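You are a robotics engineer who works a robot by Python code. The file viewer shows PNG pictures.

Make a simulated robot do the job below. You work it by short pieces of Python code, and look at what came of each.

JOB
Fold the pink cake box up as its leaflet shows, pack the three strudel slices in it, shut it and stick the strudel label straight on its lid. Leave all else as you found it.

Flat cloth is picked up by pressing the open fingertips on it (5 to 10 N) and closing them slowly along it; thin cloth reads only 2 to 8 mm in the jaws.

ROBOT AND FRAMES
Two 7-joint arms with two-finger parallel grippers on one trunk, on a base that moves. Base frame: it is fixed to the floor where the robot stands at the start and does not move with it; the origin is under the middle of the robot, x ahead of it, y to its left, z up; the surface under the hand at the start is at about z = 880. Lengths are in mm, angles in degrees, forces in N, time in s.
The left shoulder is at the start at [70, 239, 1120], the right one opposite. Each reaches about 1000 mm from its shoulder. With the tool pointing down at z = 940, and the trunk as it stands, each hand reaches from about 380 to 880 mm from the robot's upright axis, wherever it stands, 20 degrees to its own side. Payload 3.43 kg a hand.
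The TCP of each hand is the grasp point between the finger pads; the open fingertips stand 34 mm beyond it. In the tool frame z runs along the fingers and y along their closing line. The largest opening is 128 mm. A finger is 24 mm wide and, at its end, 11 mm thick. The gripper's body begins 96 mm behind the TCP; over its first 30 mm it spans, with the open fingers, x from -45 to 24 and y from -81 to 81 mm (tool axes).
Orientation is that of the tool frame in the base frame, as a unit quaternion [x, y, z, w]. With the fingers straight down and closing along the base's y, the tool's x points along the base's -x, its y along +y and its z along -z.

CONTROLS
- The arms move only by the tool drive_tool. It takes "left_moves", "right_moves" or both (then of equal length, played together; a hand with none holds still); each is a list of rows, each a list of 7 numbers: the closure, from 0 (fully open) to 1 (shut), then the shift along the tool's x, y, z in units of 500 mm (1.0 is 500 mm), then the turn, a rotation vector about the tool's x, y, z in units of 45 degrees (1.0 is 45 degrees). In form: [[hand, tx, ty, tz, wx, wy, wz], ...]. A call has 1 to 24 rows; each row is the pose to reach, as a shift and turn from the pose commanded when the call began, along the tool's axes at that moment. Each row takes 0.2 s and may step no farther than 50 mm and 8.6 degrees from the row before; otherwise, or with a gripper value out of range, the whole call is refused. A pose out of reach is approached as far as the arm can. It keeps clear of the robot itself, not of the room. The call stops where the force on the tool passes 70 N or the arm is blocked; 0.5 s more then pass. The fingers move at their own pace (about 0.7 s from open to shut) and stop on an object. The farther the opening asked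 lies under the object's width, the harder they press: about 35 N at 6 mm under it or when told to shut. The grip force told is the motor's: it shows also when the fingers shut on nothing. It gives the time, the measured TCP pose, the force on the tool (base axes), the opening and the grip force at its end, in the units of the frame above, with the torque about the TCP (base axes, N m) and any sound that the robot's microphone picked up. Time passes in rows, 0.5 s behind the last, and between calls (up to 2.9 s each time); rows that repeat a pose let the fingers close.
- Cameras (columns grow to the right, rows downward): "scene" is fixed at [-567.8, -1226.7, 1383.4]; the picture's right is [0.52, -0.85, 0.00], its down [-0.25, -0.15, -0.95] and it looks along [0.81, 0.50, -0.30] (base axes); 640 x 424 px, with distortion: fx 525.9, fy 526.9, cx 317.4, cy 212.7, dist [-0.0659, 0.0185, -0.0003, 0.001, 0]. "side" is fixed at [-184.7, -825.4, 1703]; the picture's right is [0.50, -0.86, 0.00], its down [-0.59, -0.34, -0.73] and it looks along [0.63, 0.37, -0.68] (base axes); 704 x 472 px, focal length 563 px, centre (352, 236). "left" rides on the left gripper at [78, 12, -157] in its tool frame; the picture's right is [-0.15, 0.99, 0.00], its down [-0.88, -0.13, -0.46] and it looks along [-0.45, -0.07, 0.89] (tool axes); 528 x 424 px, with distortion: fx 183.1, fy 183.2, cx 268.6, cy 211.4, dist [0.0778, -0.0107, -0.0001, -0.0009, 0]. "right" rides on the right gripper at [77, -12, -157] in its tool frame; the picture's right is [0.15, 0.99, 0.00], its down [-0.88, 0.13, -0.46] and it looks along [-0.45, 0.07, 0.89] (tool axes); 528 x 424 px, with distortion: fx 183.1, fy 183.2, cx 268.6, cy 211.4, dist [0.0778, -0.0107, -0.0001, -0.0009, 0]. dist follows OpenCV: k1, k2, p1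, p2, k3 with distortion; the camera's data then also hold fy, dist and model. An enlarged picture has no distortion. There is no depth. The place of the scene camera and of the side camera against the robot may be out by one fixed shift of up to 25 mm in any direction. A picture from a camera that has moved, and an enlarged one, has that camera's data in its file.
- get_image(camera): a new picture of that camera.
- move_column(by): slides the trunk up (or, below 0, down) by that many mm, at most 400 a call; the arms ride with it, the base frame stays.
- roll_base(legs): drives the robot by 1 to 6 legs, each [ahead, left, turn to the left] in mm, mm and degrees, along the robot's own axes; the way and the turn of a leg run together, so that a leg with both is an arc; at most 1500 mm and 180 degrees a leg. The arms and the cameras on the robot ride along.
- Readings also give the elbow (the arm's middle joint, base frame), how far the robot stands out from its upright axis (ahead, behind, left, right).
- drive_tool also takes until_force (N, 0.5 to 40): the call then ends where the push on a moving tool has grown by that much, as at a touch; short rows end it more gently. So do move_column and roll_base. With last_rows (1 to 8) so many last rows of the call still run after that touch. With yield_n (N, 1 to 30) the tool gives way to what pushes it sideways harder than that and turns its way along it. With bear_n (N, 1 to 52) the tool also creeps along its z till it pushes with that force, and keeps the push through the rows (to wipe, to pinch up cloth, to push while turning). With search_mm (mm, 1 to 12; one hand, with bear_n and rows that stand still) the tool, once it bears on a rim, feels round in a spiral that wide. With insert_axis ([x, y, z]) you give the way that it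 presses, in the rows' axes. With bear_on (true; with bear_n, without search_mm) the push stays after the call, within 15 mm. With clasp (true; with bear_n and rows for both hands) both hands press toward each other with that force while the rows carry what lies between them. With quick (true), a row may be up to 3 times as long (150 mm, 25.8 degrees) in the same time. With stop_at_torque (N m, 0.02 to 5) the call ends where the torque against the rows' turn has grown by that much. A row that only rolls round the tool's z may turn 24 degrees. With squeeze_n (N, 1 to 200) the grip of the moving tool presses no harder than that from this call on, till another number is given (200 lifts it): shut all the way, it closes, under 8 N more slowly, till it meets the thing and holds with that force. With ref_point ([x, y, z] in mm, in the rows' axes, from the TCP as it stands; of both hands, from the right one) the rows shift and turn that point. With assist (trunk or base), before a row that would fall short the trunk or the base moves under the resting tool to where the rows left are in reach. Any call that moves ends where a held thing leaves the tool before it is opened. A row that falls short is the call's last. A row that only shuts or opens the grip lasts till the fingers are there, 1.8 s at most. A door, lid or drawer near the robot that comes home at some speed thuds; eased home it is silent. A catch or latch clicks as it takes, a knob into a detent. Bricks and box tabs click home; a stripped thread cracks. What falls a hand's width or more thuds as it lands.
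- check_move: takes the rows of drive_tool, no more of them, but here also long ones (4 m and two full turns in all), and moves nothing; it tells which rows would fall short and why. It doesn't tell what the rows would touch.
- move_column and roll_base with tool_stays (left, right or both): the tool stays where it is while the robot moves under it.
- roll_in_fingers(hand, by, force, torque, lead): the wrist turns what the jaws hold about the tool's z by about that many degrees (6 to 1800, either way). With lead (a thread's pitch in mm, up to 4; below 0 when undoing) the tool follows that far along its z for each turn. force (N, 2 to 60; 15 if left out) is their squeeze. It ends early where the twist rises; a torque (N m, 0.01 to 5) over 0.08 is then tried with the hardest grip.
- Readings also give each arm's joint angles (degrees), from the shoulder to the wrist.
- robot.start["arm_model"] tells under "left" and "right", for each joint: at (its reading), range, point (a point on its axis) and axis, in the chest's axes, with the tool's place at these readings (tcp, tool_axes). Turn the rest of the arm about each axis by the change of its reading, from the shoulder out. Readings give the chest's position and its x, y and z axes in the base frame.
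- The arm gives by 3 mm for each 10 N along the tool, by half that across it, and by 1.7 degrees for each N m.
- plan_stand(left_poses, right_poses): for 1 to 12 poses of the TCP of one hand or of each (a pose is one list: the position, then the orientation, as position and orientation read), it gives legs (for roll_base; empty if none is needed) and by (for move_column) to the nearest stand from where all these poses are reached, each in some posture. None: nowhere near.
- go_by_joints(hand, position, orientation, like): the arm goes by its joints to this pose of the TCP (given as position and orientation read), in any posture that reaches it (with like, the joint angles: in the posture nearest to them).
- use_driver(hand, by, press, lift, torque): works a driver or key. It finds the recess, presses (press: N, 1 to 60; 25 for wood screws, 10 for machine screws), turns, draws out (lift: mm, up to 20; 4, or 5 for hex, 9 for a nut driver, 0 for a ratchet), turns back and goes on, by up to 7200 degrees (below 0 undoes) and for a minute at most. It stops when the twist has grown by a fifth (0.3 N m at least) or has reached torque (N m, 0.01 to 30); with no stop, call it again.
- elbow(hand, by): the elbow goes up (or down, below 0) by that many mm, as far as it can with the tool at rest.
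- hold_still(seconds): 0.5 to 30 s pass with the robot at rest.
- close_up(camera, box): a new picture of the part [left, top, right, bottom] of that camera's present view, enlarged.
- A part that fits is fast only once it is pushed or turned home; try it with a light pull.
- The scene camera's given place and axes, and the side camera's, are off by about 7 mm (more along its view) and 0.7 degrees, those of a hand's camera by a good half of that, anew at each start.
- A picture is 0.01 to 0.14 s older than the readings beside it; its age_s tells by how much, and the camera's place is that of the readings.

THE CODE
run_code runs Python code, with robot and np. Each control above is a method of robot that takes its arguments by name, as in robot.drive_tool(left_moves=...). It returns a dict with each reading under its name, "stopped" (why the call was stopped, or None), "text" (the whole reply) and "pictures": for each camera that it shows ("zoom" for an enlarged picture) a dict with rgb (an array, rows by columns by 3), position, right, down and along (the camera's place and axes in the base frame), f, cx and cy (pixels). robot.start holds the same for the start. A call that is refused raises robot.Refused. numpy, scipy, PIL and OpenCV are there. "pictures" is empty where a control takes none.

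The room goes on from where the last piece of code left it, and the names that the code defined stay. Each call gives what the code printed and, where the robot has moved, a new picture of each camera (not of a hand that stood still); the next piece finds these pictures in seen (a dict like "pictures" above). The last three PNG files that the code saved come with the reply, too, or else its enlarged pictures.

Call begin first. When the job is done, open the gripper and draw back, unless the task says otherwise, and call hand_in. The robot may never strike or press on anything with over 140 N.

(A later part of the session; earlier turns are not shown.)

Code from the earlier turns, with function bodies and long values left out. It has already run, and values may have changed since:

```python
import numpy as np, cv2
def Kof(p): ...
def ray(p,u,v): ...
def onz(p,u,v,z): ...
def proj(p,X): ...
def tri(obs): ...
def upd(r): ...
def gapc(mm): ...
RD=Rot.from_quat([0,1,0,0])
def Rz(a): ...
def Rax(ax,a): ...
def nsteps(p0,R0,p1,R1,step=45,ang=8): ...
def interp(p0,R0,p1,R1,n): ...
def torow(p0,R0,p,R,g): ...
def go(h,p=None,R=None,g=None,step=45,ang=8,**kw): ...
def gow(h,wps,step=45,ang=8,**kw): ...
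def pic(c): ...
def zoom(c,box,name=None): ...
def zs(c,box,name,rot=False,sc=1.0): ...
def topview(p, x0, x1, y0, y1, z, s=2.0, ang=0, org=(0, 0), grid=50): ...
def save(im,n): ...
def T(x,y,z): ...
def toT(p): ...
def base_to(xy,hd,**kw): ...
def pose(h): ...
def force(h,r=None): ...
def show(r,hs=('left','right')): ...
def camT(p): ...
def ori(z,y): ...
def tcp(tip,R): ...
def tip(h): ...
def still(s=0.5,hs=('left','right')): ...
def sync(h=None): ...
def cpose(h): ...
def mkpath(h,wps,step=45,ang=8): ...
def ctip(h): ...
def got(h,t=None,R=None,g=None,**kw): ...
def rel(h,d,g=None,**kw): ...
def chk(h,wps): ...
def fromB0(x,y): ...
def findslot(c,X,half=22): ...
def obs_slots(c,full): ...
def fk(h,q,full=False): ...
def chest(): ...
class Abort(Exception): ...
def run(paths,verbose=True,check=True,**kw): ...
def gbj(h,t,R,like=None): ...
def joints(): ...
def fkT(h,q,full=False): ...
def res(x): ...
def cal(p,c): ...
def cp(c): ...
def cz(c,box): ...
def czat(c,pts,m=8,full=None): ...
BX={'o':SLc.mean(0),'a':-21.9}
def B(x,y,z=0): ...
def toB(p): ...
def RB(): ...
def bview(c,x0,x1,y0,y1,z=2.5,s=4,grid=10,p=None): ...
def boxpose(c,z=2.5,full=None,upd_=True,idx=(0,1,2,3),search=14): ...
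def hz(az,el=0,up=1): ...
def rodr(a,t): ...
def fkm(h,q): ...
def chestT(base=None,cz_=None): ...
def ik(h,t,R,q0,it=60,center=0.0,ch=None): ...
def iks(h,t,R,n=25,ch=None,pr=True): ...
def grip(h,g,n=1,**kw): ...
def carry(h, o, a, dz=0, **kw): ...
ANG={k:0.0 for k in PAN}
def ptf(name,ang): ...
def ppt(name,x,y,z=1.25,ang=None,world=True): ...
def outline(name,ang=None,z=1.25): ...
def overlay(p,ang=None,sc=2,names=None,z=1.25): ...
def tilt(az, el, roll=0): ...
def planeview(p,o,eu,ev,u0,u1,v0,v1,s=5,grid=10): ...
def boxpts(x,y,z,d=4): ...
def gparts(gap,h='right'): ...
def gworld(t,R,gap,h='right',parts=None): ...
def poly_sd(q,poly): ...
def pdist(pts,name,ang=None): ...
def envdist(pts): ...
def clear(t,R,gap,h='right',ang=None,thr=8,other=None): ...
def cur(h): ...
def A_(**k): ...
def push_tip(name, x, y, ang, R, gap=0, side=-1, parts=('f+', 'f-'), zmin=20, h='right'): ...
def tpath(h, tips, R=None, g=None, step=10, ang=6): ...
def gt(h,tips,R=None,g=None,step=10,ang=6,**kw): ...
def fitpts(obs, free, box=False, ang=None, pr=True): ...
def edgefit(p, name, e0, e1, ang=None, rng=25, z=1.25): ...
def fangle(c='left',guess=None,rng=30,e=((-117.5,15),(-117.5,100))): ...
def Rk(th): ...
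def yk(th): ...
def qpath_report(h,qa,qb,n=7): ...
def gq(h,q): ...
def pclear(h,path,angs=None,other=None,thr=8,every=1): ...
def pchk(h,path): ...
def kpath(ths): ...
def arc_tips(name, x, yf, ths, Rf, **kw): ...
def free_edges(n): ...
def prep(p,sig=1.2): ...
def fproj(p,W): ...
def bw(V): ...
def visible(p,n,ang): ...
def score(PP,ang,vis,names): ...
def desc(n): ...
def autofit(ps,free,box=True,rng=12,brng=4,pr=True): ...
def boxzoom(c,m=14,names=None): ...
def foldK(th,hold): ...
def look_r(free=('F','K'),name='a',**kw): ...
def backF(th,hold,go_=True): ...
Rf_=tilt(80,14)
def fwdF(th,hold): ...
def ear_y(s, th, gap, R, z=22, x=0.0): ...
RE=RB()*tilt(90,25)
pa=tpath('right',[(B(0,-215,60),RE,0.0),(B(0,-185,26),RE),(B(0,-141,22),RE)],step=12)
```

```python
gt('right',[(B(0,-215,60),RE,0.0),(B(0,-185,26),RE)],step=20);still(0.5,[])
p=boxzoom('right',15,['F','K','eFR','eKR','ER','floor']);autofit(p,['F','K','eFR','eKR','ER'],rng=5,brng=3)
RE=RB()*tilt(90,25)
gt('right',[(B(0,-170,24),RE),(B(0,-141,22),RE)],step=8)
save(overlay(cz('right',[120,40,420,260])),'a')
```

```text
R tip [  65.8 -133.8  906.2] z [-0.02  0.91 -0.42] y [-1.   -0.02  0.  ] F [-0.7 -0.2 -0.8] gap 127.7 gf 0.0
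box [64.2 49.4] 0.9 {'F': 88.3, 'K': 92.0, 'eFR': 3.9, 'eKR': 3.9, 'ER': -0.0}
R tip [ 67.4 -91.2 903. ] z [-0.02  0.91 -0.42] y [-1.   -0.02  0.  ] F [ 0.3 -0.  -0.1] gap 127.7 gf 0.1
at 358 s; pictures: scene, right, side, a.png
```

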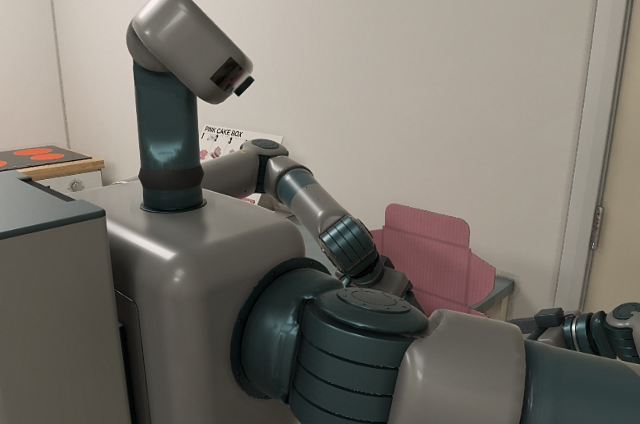

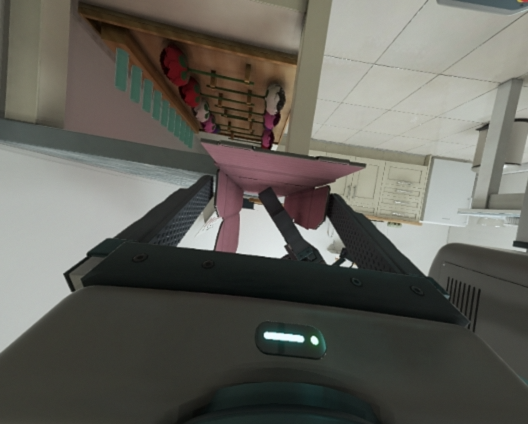

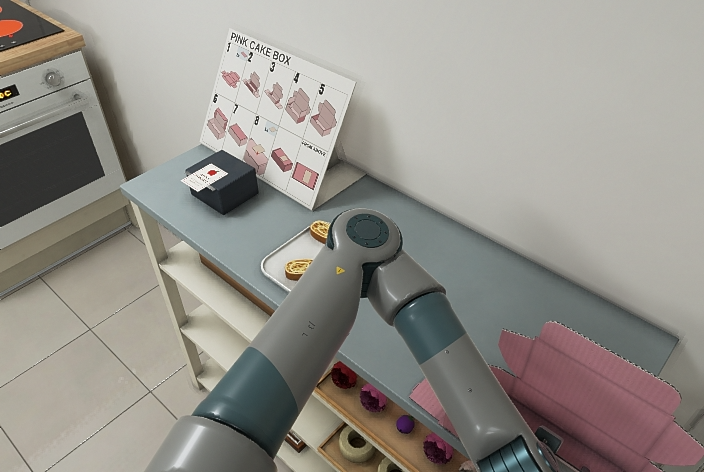

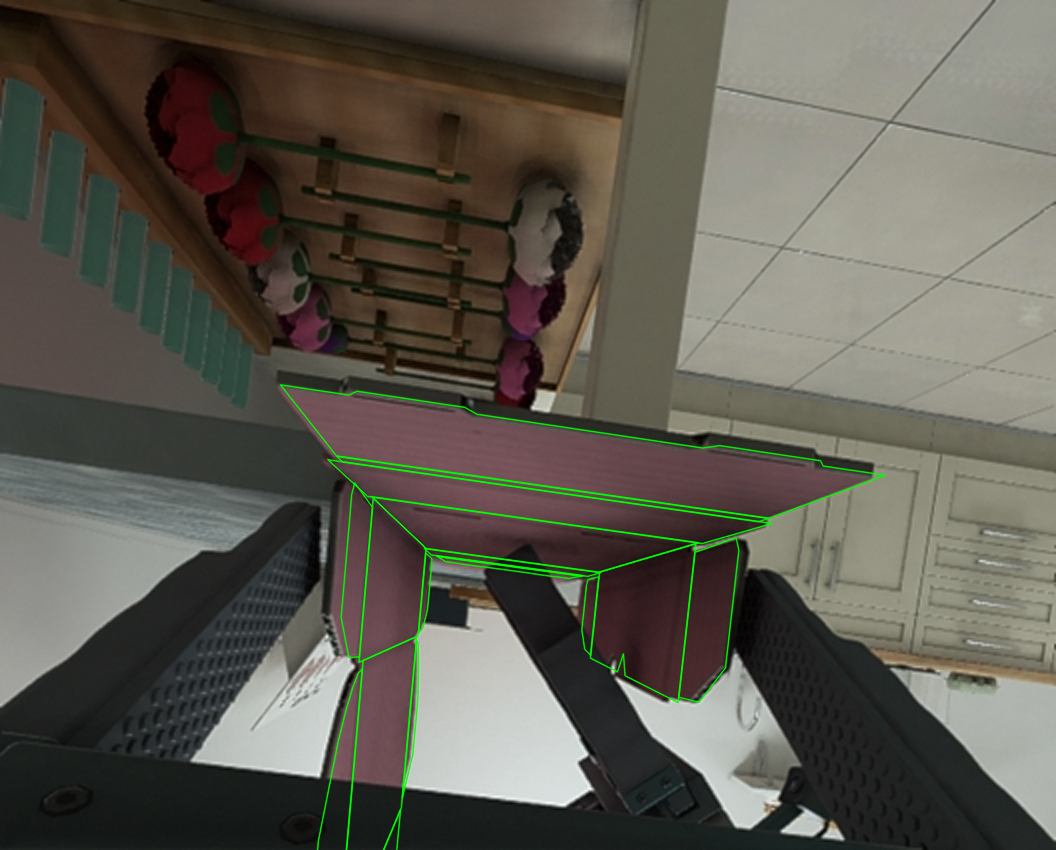

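```python
def ears_path(s,R,thmax,z=22):
    P=[]
    for th,gap in((8,112),(20,96),(28,86),(35,76),(43,66),(50,58),(58,50),(65,44),(72,40),(80,40),(88,40),(95,40),(102,40),(110,40),(115,40),(thmax,40)):
        y=min(ear_y(s,th,gap,R,z),142);P.append((tcp(B(0,s*y,z),R),R,gapc(gap)))
    return P
P=ears_path(-1,RE,121)
run({'right':P[:8]});run({'right':P[8:]})
ANG.update(eFR=121,eKR=121)
still(6,['right'])
p=cz('right',[180,110,370,250]);save(overlay(p),'a')
gt('right',[B(0,-125,22),B(0,-150,30)],step=6)
got('right',B(0,-190,130),RB()*tilt(90,45),0.0);still(0.5,[])
ANG.update(eFR=90,eKR=90)
p=boxzoom('right',15,['F','K','eFR','eKR','ER','IR','floor']);autofit(p,['F','K','eFR','eKR'],rng=12,brng=3);save(overlay(p),'b')
```

```text
R tip [ 66.2 -79.3 901.9] z [-0.01  0.91 -0.42] y [-1.   -0.01 -0.  ] F [ 0.8 -2.3  0.5] gap 44.4 gf 0.2
R tip [ 65.6 -43.8 903. ] z [-0.01  0.9  -0.43] y [-1.   -0.02 -0.  ] F [-0.1 -4.3 -1.6] gap 39.6 gf 0.3
R tip [ 65.7 -43.2 903.5] z [-0.01  0.91 -0.42] y [-1.   -0.02 -0.  ] F [-0.5 -1.9 -0.1] gap 39.6 gf 0.0
R tip [  67.8 -101.1  911.2] z [-0.01  0.91 -0.42] y [-1.   -0.02 -0.  ] F [ 0.2  0.2 -0.7] gap 39.6 gf 0.0
R tip [  67.  -139.  1009.2] z [-0.01  0.71 -0.71] y [-1.   -0.01 -0.  ] F [-0.3 -0.3 -0.5] gap 127.7 gf 0.2
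box [64.1 47.6] 1.1 {'F': 87.6, 'K': 90.3, 'eFR': 94.0, 'eKR': 96.9}
at 373 s; pictures: scene, right, side, a.png, b.png
```

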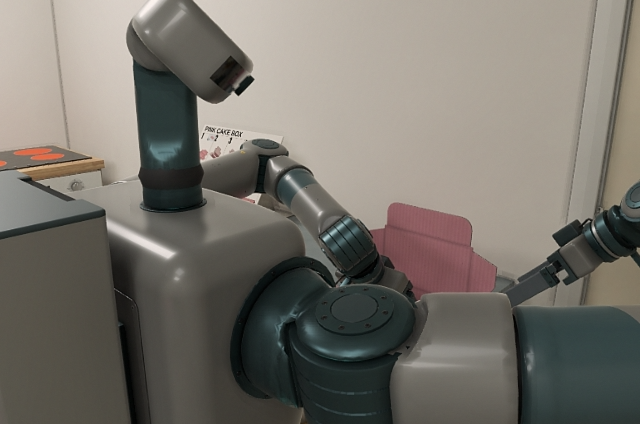

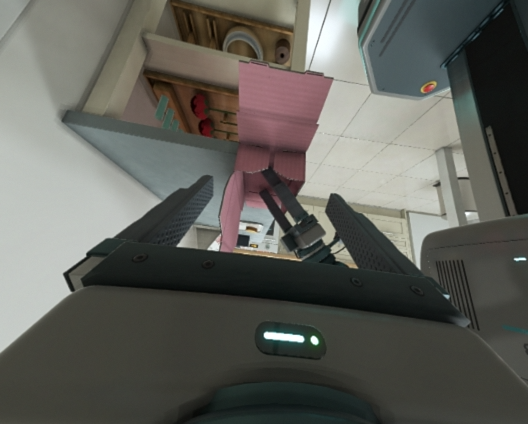

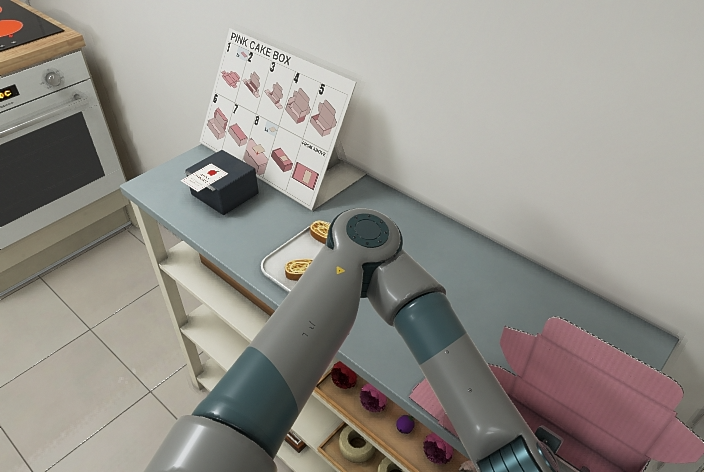

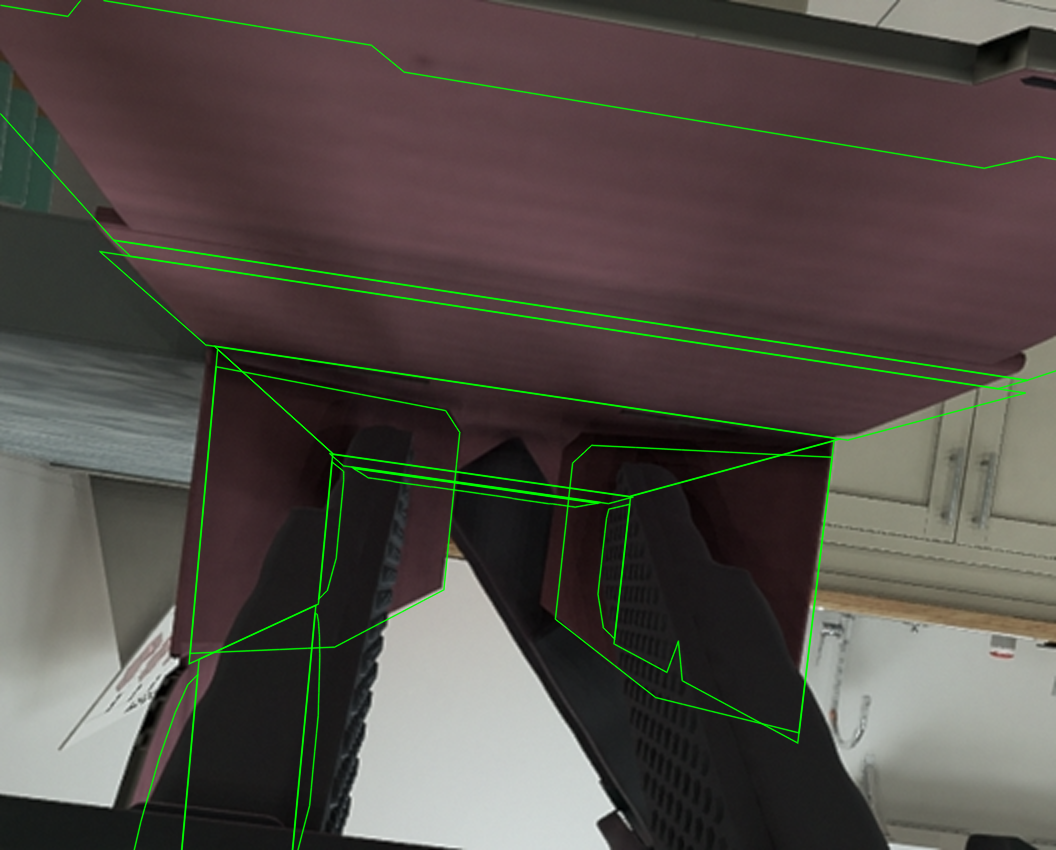

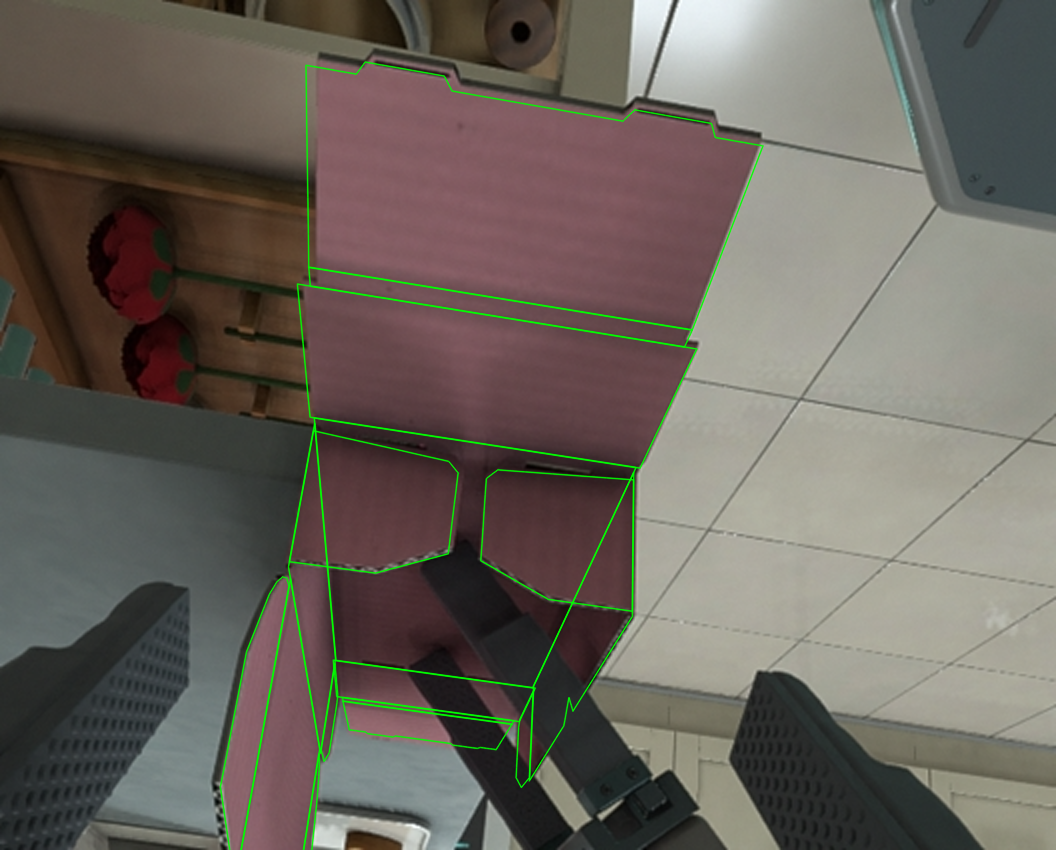

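```python
got('right',B(-40,-260,200),tilt(60,55),gapc(100))
rel('left',[0,0,10],step=4);sync('left')
gt('left',[ctip('left')+[0,0,90]],step=20)
got('left',B(-20,0,190),tilt(0,75),0.0);still(0.5,[])
ALLB=['F','K','eFR','eKR','eFL','eKL','ER','EL','floor']
p=boxzoom('left',15,ALLB);ANG['eFL']=ANG['eKL']=0
autofit(p,['F','K','eFR','eKR'],rng=8,brng=4);save(overlay(p),'a');save(cv2.resize(p['rgb'],None,fx=2,fy=2),'b');joints()
```

```text
R tip [  27.5 -213.8 1082. ] z [ 0.29  0.5  -0.82] y [-0.87  0.5  -0.  ] F [-1.2  0.3 -0.8] gap 100.1 gf 0.2
L tip [ 70.8  64.8 891.4] z [ 0.63  0.01 -0.78] y [-0.02  1.    0.  ] F [-0.3  0.4 -0.5] gap 100.5 gf 0.0
L tip [ 72.9  65.1 980.9] z [ 0.63  0.01 -0.78] y [-0.02  1.    0.  ] F [-0.3  0.   0.1] gap 100.5 gf 0.2
L tip [  45.1   46.8 1070.6] z [ 0.26 -0.   -0.97] y [-0.  1. -0.] F [1.1 1.  0.3] gap 128.1 gf 0.0
box [63.7 51.5] 1.0 {'F': 88.3, 'K': 90.4, 'eFR': 93.5, 'eKR': 94.3}
left [108.7, 20.2, -81.0, 112.4, -82.9, 97.8, -87.5] elbow [ -30.  385. 1280.]
right [141.3, 66.7, -123.8, 125.4, -62.7, 56.4, 172.7] elbow [-275. -599. 1283.]
at 380 s; pictures: scene, right, left, side, a.png, b.png
```

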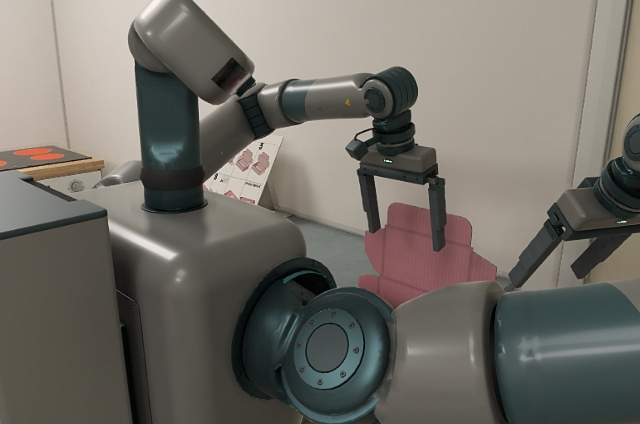

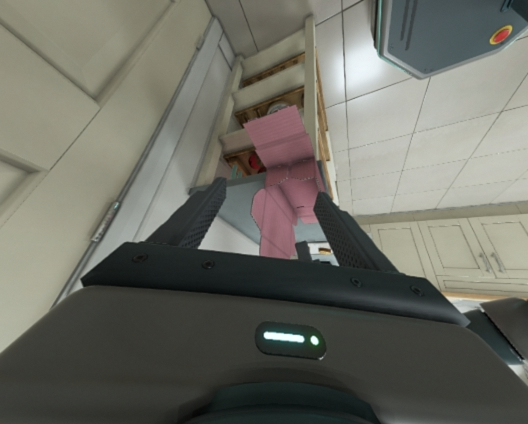

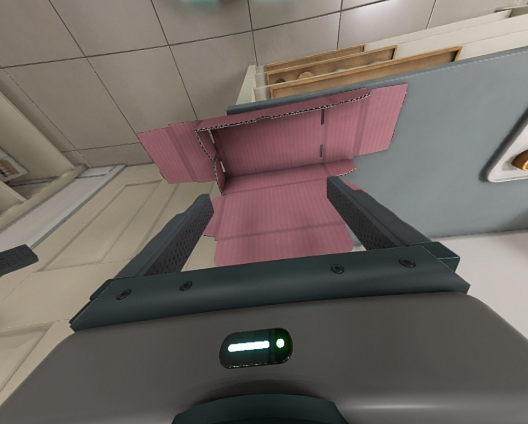

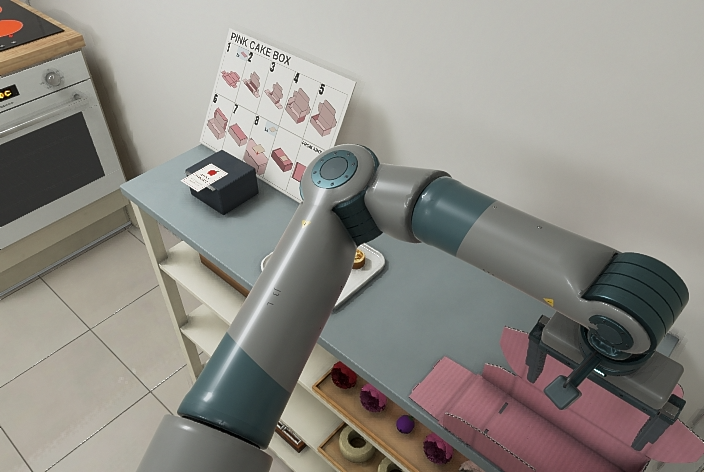

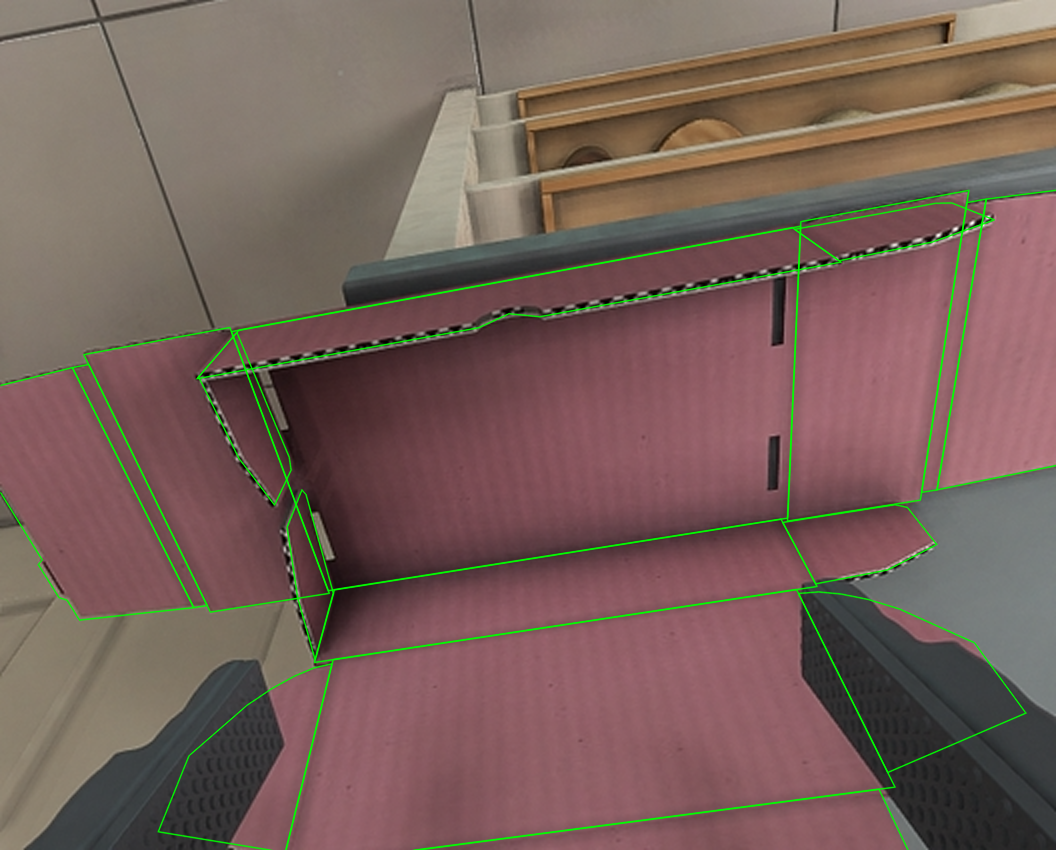

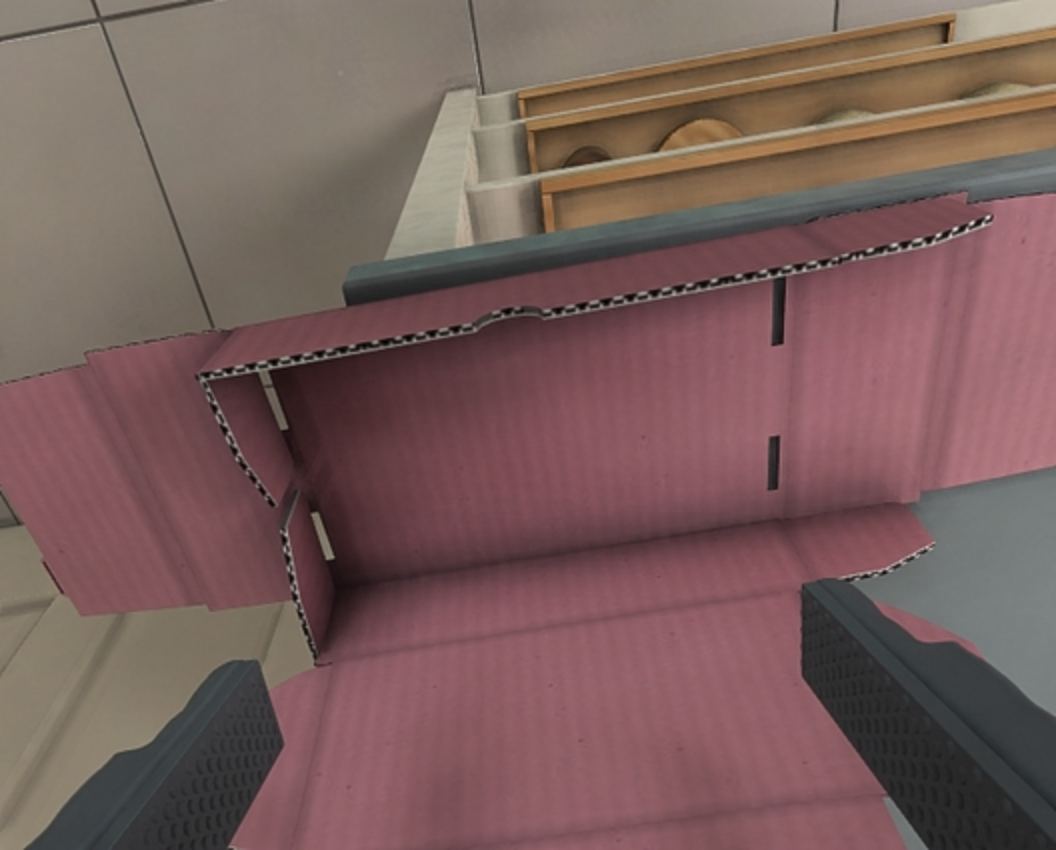

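```python
got('left',B(-20,260,190),tilt(-20,75))
qr=[110,50,-88,115,-65,100,-105]
q2,e,_=ik('right',B(-60,-220,230),RD,qr);print(q2,e)
gbj('right',B(-60,-220,230),RD,like=q2)
gt('right',[(B(-40,-10,150),RB()*RD,gapc(60)),B(-12,-10,90),B(-12,-10,9)],step=35)
r=rel('right',[0,0,-12],step=3,until_force=3)
rel('right',[0,0,-8])
REL=RB()*tilt(-90,35)
for t in(B(0,215,70),B(0,141,22),B(0,90,22)): iks('left',t,REL,n=10);print()
joints()
```

```text
L tip [  38.5  311.6 1070.7] z [ 0.24 -0.09 -0.97] y [ 0.34  0.94 -0.  ] F [ 0.4 -0.4 -0.3] gap 128.1 gf 0.0
[ 115.5    42.17  -84.97  112.    -63.58  102.67 -105.64] 0.0003641021103980132
R tip [   8.5 -169.3 1110.9] z [-0.  0. -1.] y [0. 1. 0.] F [ 0.4 -0.7  1. ] gap 100.1 gf 0.1
[117.1, 42.1, -86.4, 112.5, -62.6, 101.7, -105.4]
R tip [ 49.9  40.2 887.8] z [-0. -0. -1.] y [-0.02  1.   -0.  ] F [ 0.3 -0.3 -0.5] gap 60.0 gf 0.1
R tip [ 50.7  42.3 883.6] z [-0. -0. -1.] y [-0.02  1.   -0.  ] F [-0.3 -0.3  0.5] gap 60.0 gf 0.1
STOPPED stopped in row 4 (right hand): the force on the tool changed by as much as was asked; the commanded pose now lies on the row's line, as far along as the tool got
R tip [ 50.9  42.3 883.4] z [ 0.  0. -1.] y [-0.02  1.    0.  ] F [-0.7 -2.8 15.4] gap 60.0 gf 0.1
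   [ 75.  68. -76. 104. -47.  63. 113.] margin 40 elb [-240.  650. 1100.] wr [  56.  488. 1105.]
   [ 46.  58. -33. 104. 117. -79. -55.] margin 36 elb [-235.  621.  995.] wr [  56.  488. 1105.]
   [-49. 129.  20. 104.   4.  47.  69.] margin 17 elb [-198.  595. 1301.] wr [  56.  488. 1105.]
   [121.  -2. 140. 104.  73.  95.  13.] margin 7 elb [ -43.  272. 1346.] wr [  56.  488. 1105.]

   [ 44.  52. -39. 108. 109. -72. -50.] margin 36 elb [-213.  592.  962.] wr [  57.  414. 1057.]
   [ 73.  62. -81. 108. -53.  52. 118.] margin 36 elb [-203.  628. 1081.] wr [  57.  414. 1057.]
   [ 117.  -10.  145.  108.  -98.  -92. -170.] margin 2 elb [ -31.  213. 1315.] wr [  57.  414. 1057.]
   [118.  -9. 146. 108.  82.  90.  11.] margin 1 elb [ -33.  221. 1320.] wr [  57.  414. 1057.]

   [ 48.  48. -43. 110. 105. -68. -44.] margin 34 elb [-188.  572.  957.] wr [  58.  363. 1057.]
   [ 78.  57. -88. 110. -55.  45. 123.] margin 34 elb [-172.  608. 1091.] wr [  58.  363. 1057.]
   [ 118.  -16.  147.  110.  -92.  -92. -168.] margin 0 elb [ -40.  167. 1315.] wr [  58.  363. 1057.]
   [118. -16. 147. 110.  88.  91.  12.] margin 0 elb [ -40.  168. 1316.] wr [  58.  363. 1058.]

left [104.5, 58.5, -75.3, 121.2, -79.6, 97.7, -135.9] elbow [-181.  611. 1216.]
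right [98.1, 14.9, -98.6, 103.5, -84.1, 81.8, -92.7] elbow [   3. -293. 1196.]
at 395 s; pictures: scene, right, left, side
```

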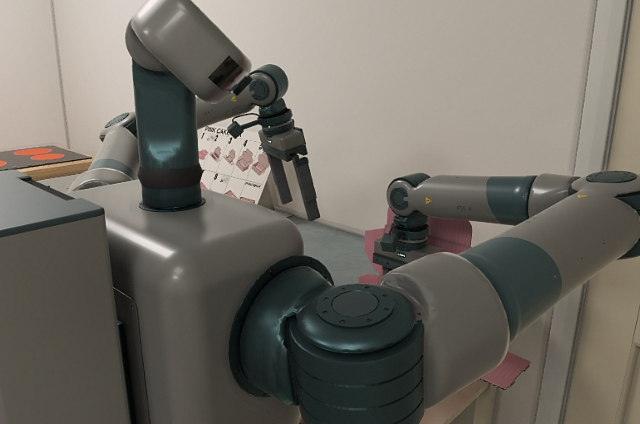

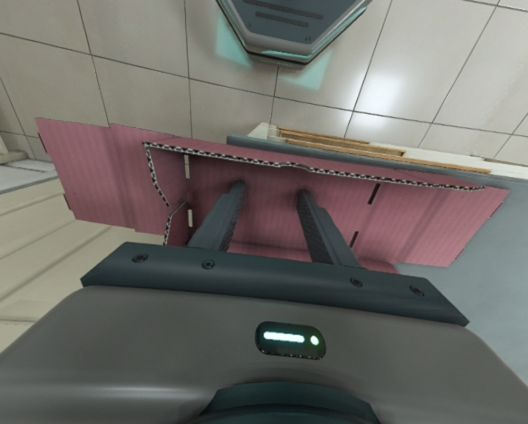

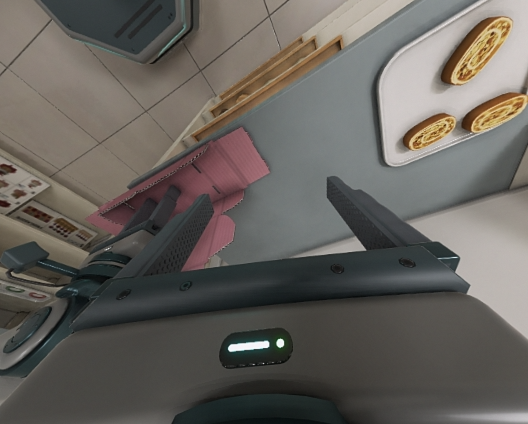

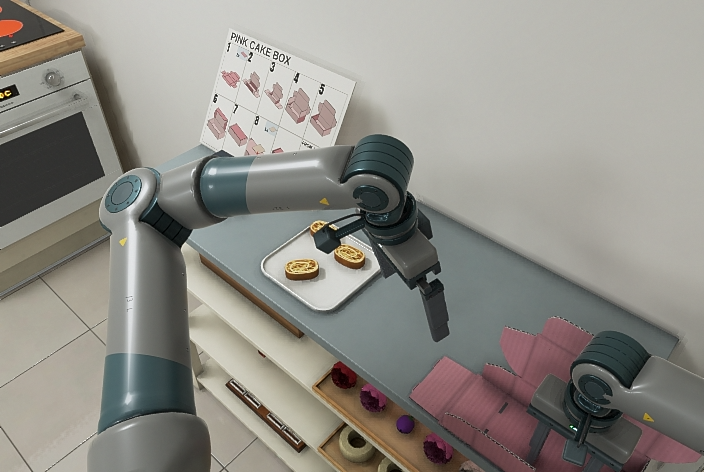

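```python
REL=RB()*tilt(-90,25,180)
pa=tpath('left',[(B(0,280,170),Rz(40)*RD,0.0),(B(0,250,120),RB()*tilt(-90,60,180)),(B(0,215,60),REL),(B(0,185,27),REL)],step=30,ang=8)
pclear('left',pa,other=cur('right'),thr=10,every=2);pchk('left',pa)
run({'left':pa});still(0.5,[]);joints()
p=boxzoom('left',15,['F','K','eFL','eKL','EL','floor']);autofit([p,boxzoom('right',15,['F','floor','EL','ER'])],['F','K'],rng=4,brng=3)
REL=RB()*tilt(-90,25,180)
gt('left',[(B(0,170,24),REL)],step=8)
save(overlay(cz('left',[120,40,420,260])),'a')
```

```text
every row is in reach
L tip [ 59.6 236.2 906.3] z [ 0.02 -0.91 -0.42] y [-1.   -0.02  0.  ] F [-0.6  0.1  0.4] gap 128.1 gf 0.1
left [69.2, 66.6, -81.0, 102.3, -35.2, 53.9, -81.7] elbow [-236.  643. 1078.]
right [98.2, 15.0, -98.5, 103.5, -84.1, 81.8, -92.8] elbow [   3. -293. 1196.]
box [63.5 52.5] 0.9 {'F': 90.0, 'K': 90.3}
L tip [ 61.3 221.5 905.5] z [ 0.02 -0.91 -0.42] y [-1.   -0.02  0.  ] F [0.2 0.2 0.2] gap 128.1 gf 0.1
at 402 s; pictures: scene, left, side, a.png
```

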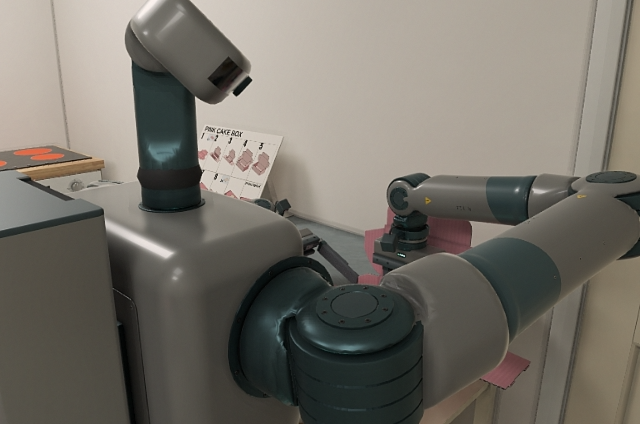

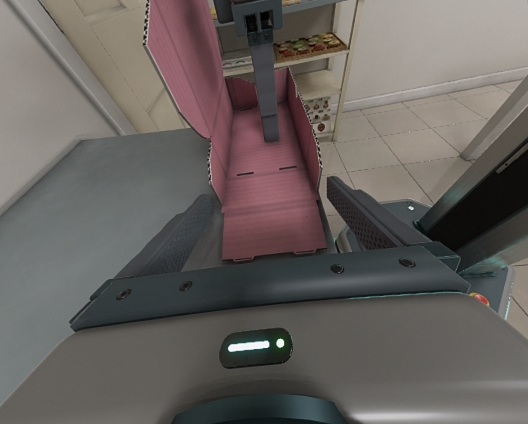

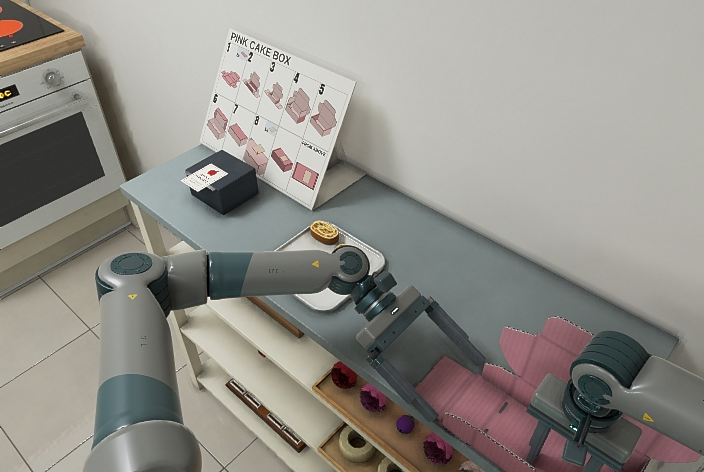

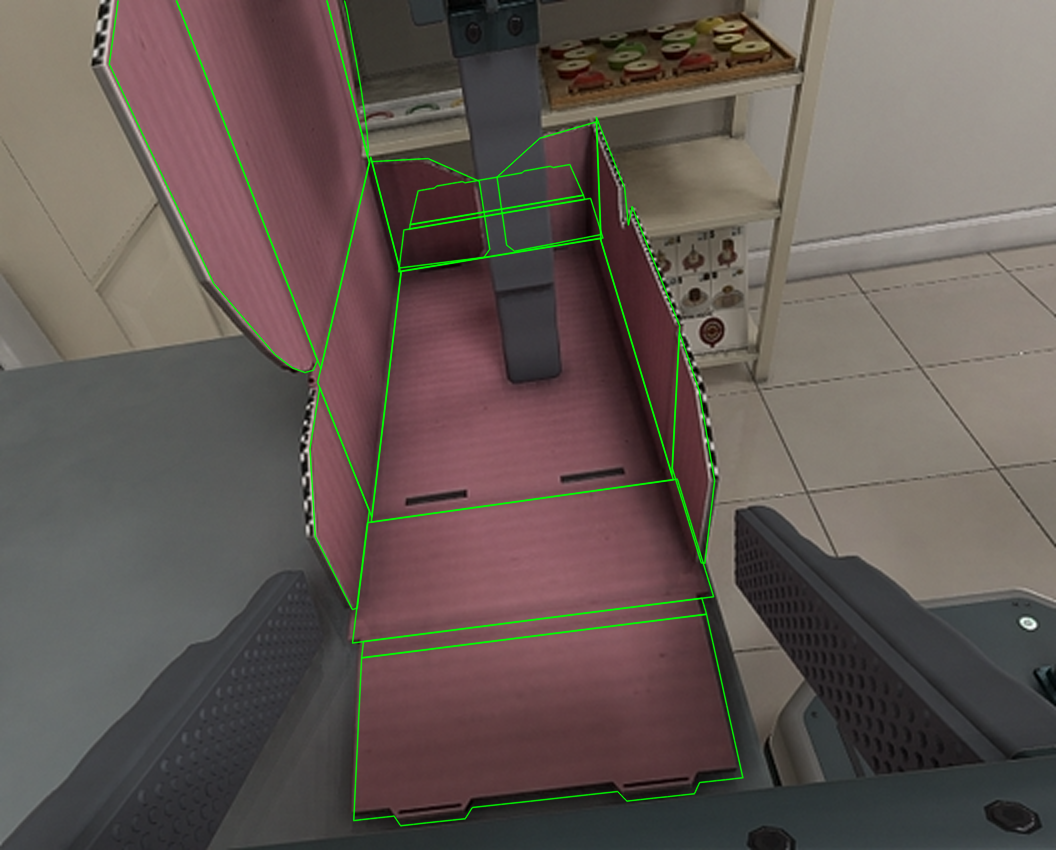

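```python
gt('left',[(B(0,141,22),REL)],step=8,squeeze_n=200)
P=ears_path(1,REL,119)
run({'left':P[:8]});run({'left':P[8:]})
ANG.update(eFL=119,eKL=119)
still(5,['left'])
p=cz('left',[180,60,380,220]);save(overlay(p),'a')
gt('left',[B(0,125,22),B(0,150,30)],step=6);grip('left',0.0,2);still(0.5,[])
ANG.update(eFL=92,eKL=92)
p=boxzoom('left',15,['F','K','eFL','eKL','EL','floor']);p2=boxzoom('right',15,['F','floor','eFL','eKL','eFR','eKR'])
autofit([p,p2],['F','K','eFL','eKL'],rng=10,brng=2);save(overlay(p),'b');save(overlay(p2),'c')
```

```text
L tip [ 61.1 192.4 902.6] z [ 0.02 -0.91 -0.42] y [-1.   -0.02  0.  ] F [-0.5  0.1 -0.9] gap 128.1 gf 0.0
L tip [ 61.1 182.3 903.5] z [ 0.02 -0.91 -0.42] y [-1.   -0.02 -0.  ] F [0.5 2.3 0.1] gap 44.0 gf 0.0
L tip [ 61.7 146.8 901.9] z [ 0.02 -0.91 -0.42] y [-1.   -0.02 -0.  ] F [-0.7  2.1 -0.2] gap 39.8 gf 0.3
L tip [ 62.5 147.  902.3] z [ 0.02 -0.91 -0.42] y [-1.   -0.02 -0.  ] F [-0.1  2.1 -1.5] gap 39.8 gf 0.2
L tip [ 61.4 202.4 910.4] z [ 0.02 -0.91 -0.42] y [-1.   -0.02 -0.  ] F [0.  0.8 1.1] gap 40.3 gf 0.0
L tip [ 61.2 202.3 910.7] z [ 0.02 -0.91 -0.42] y [-1.   -0.02  0.  ] F [-0.  -0.8  0.3] gap 127.5 gf 0.0
box [63.8 52.5] 0.9 {'F': 87.8, 'K': 89.4, 'eFL': 94.3, 'eKL': 92.7}
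at 418 s; pictures: scene, left, side, a.png, b.png, c.png
```

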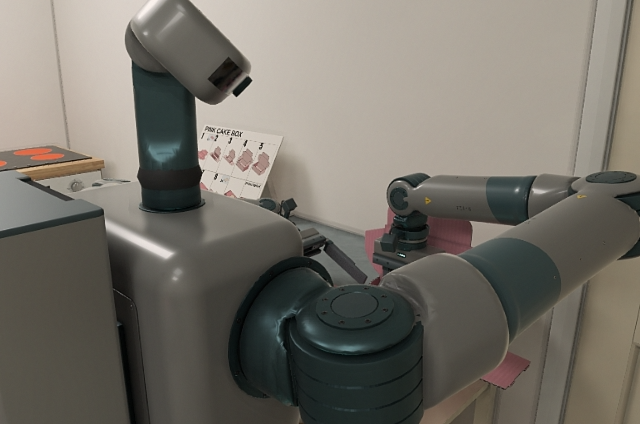

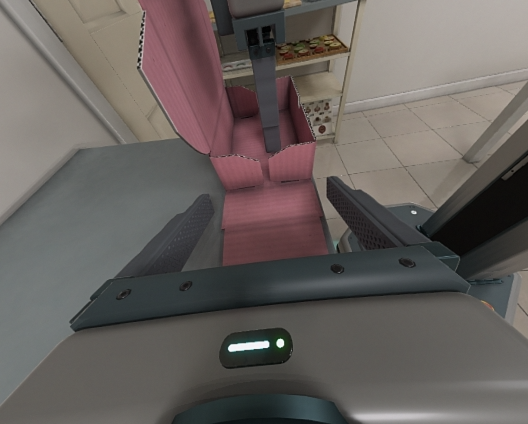

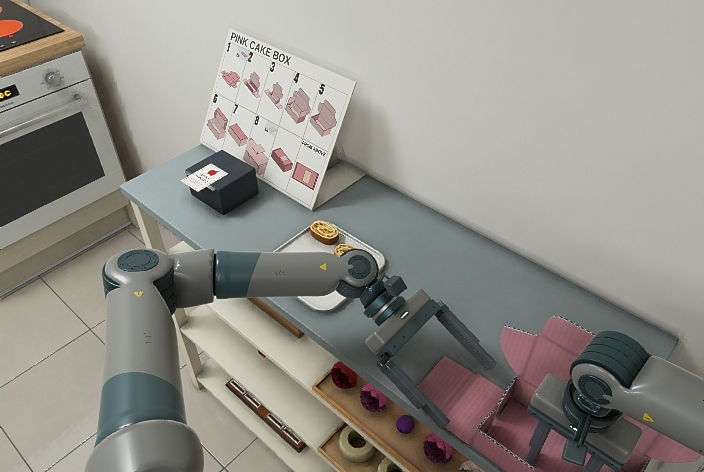

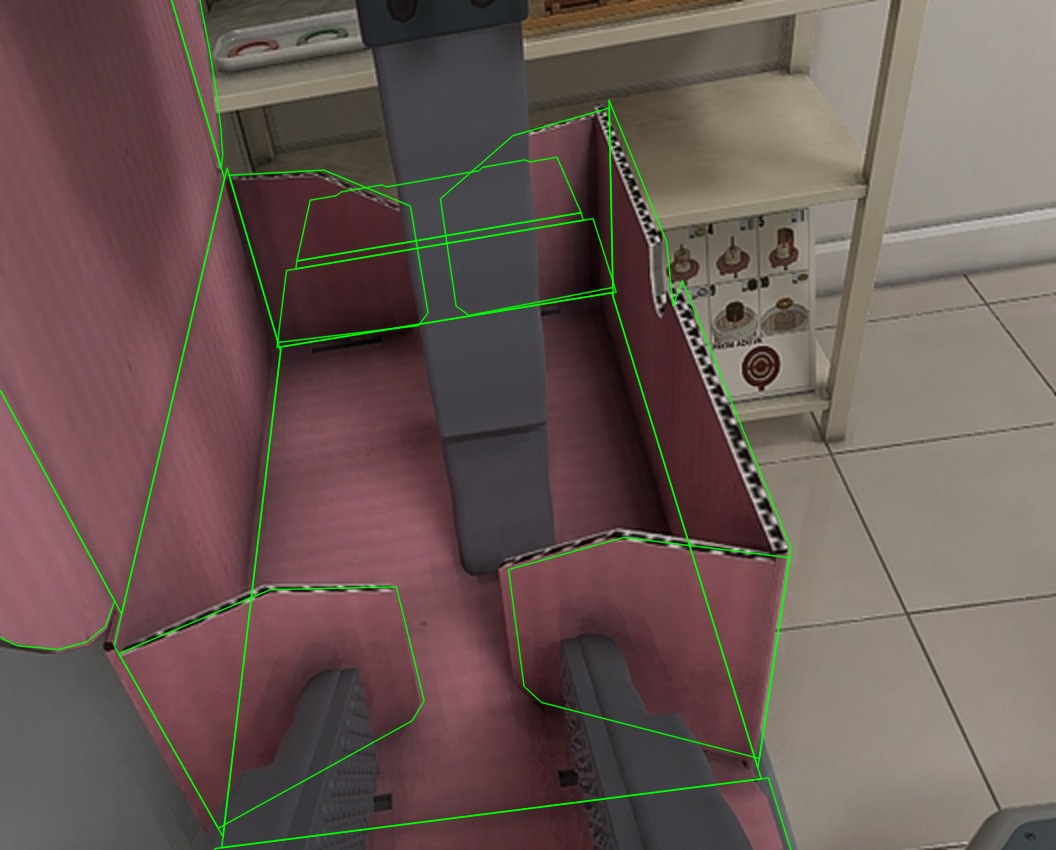

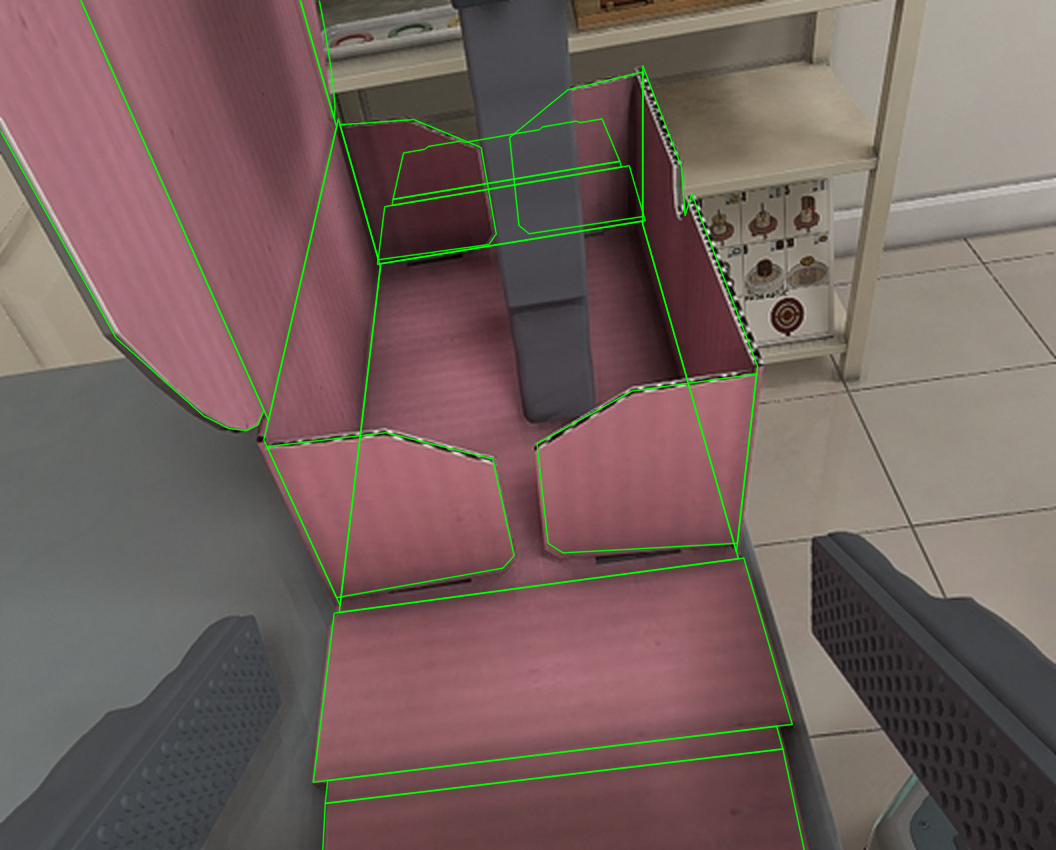

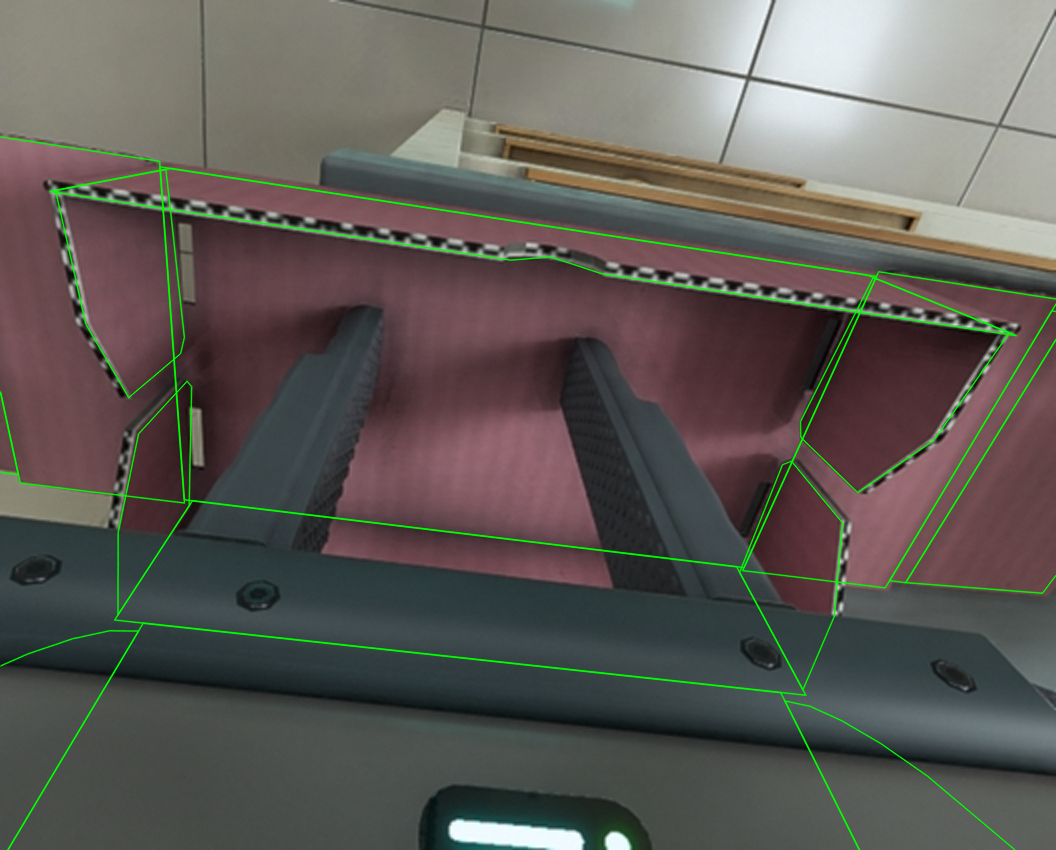

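```python
def Rend(s,el): return RB()*Rax([1,0,0],-s*(90-el))*RD
def uz(name,r,ang,s,z=0.0):
    # point on the outer face of end panel, r along the flat blank
    v=ppt(name,0,s*r,z,ang,world=False);return np.array([s*v[1],v[2]])
def endang(s,E,S_,I): n='L' if s>0 else 'R';return A_(**{'E'+n:E,'S'+n:S_,'I'+n:I})
def split(tot):
    S_=min(90,tot*0.56);return S_,tot-S_
def pinch_pose(s,psi,r=42,z0=42,x=-4,uo=109.75):
    n='L' if s>0 else 'R';a=endang(s,90,*split(psi-90));Pu=uz('I'+n,174.8+r,a,s);Pl=np.array([uo,min(z0,Pu[1])])
    d=Pu-Pl;el=np.degrees(np.arctan2(-d[0],d[1]));gap=np.linalg.norm(d);c=(Pu+Pl)/2
    return B(x,s*c[0],c[1]),Rend(s,el),gap,a,el
def lift_pose(s,E,el,gap,r=42,x=-4,S_=15,I=13):
    n='L' if s>0 else 'R';a=endang(s,E,S_,I);R=Rend(s,el);part=('f+',) if s<0 else('f-',)
    t=push_tip('I'+n,x,s*(174.8+r),a,R,gap,parts=part);return t,R,gap,a,el
RHL=RB()*tilt(-35,60);tHL=B(5,45,2.5+6)
oth=(tHL,RHL,50,'left')
print('hold',clear(tHL,RHL,50,'left',thr=12))
for E in(-5,10,25,40,55,70,82,90):
    t,R,gap,a,el=lift_pose(-1,E,np.interp(E,[0,90],[5,18]),np.interp(E,[0,90],[20,62]));print(E,np.round(toB(t)),round(gap),round(el),clear(t,R,gap,'right',a,other=oth,thr=7))
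for psi in(120,135,150,165,180,195,210,225,240,255,270):
    t,R,gap,a,el=pinch_pose(-1,psi);print(psi,np.round(toB(t)),round(gap),round(el),clear(t,R,gap,'right',a,other=oth,thr=7))
```

```text
hold f+/floor:0.2 f+/eFL:5.8 f+/eKL:5.6 f+/table:2.8 f-/floor:0.2 f-/F:5.2 f-/table:2.8
-5 [  -4. -212.   -8.] 20 5 f+/IR:0.0
10 [  -4. -207.   17.] 25 6 f+/IR:0.0
25 [  -4. -195.   38.] 32 9 f+/IR:0.0
40 [  -4. -179.   56.] 39 11 f+/IR:0.0
55 [  -4. -158.   69.] 46 13 f+/IR:0.0
70 [  -4. -133.   76.] 53 15 f+/IR:0.0
82 [  -4. -112.   76.] 58 17 f+/IR:0.0 f-/ER:4.3
90 [ -4. -99.  74.] 62 18 f+/IR:0.0 f-/eFR:4.3 f-/eKR:5.4 f-/ER:0.0
120 [ -4. -98.  73.] 66 20 f+/IR:0.0 f-/eFR:5.6 f-/eKR:6.8 f-/ER:0.0
135 [ -4. -93.  70.] 65 31 f+/IR:0.0 f-/eFR:5.7 f-/eKR:6.9 f-/ER:0.0
150 [ -4. -89.  65.] 62 41 f+/IR:0.0 f-/eFR:5.8 f-/eKR:6.9 f-/ER:0.1
165 [ -4. -87.  60.] 58 52 f+/IR:0.0 f-/eFR:5.6 f-/eKR:6.7 f-/ER:0.0
180 [ -4. -86.  54.] 54 63 f+/IR:0.0 f-/eFR:5.7 f-/eKR:6.9 f-/ER:0.0
195 [ -4. -86.  48.] 50 75 f+/IR:0.1 f-/eFR:5.9 f-/ER:0.2 f-/SR:5.9
210 [ -4. -87.  43.] 45 88 f+/IR:0.0 f-/eFR:5.7 f-/eKR:6.9 f-/ER:0.0 f-/SR:1.4
225 [ -4. -91.  34.] 38 90 f+/IR:0.0 f-/eFR:5.7 f-/eKR:6.9 f-/ER:0.0 f-/SR:1.0 f-/IR:7.0 hands:36
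240 [ -4. -95.  26.] 30 90 f+/IR:0.0 f-/eFR:5.7 f-/eKR:6.9 f-/ER:0.0 f-/SR:1.2 f-/IR:6.9 hands:35
255 [  -4. -100.   21.] 20 90 f+/IR:0.0 f-/eFR:5.6 f-/eKR:6.8 f-/ER:0.0 f-/SR:1.2 f-/IR:6.8 hands:36
270 [  -4. -105.   19.] 9 90 f+/eFR:0.5 f+/eKR:0.0 f+/ER:6.8 f+/SR:1.2 f+/IR:0.0 f-/eFR:5.6 f-/eKR:6.9 f-/ER:0.0 f-/SR:1.2 f-/IR:6.8 hands:39
at 418 s; pictures: none, as the robot has not moved
```

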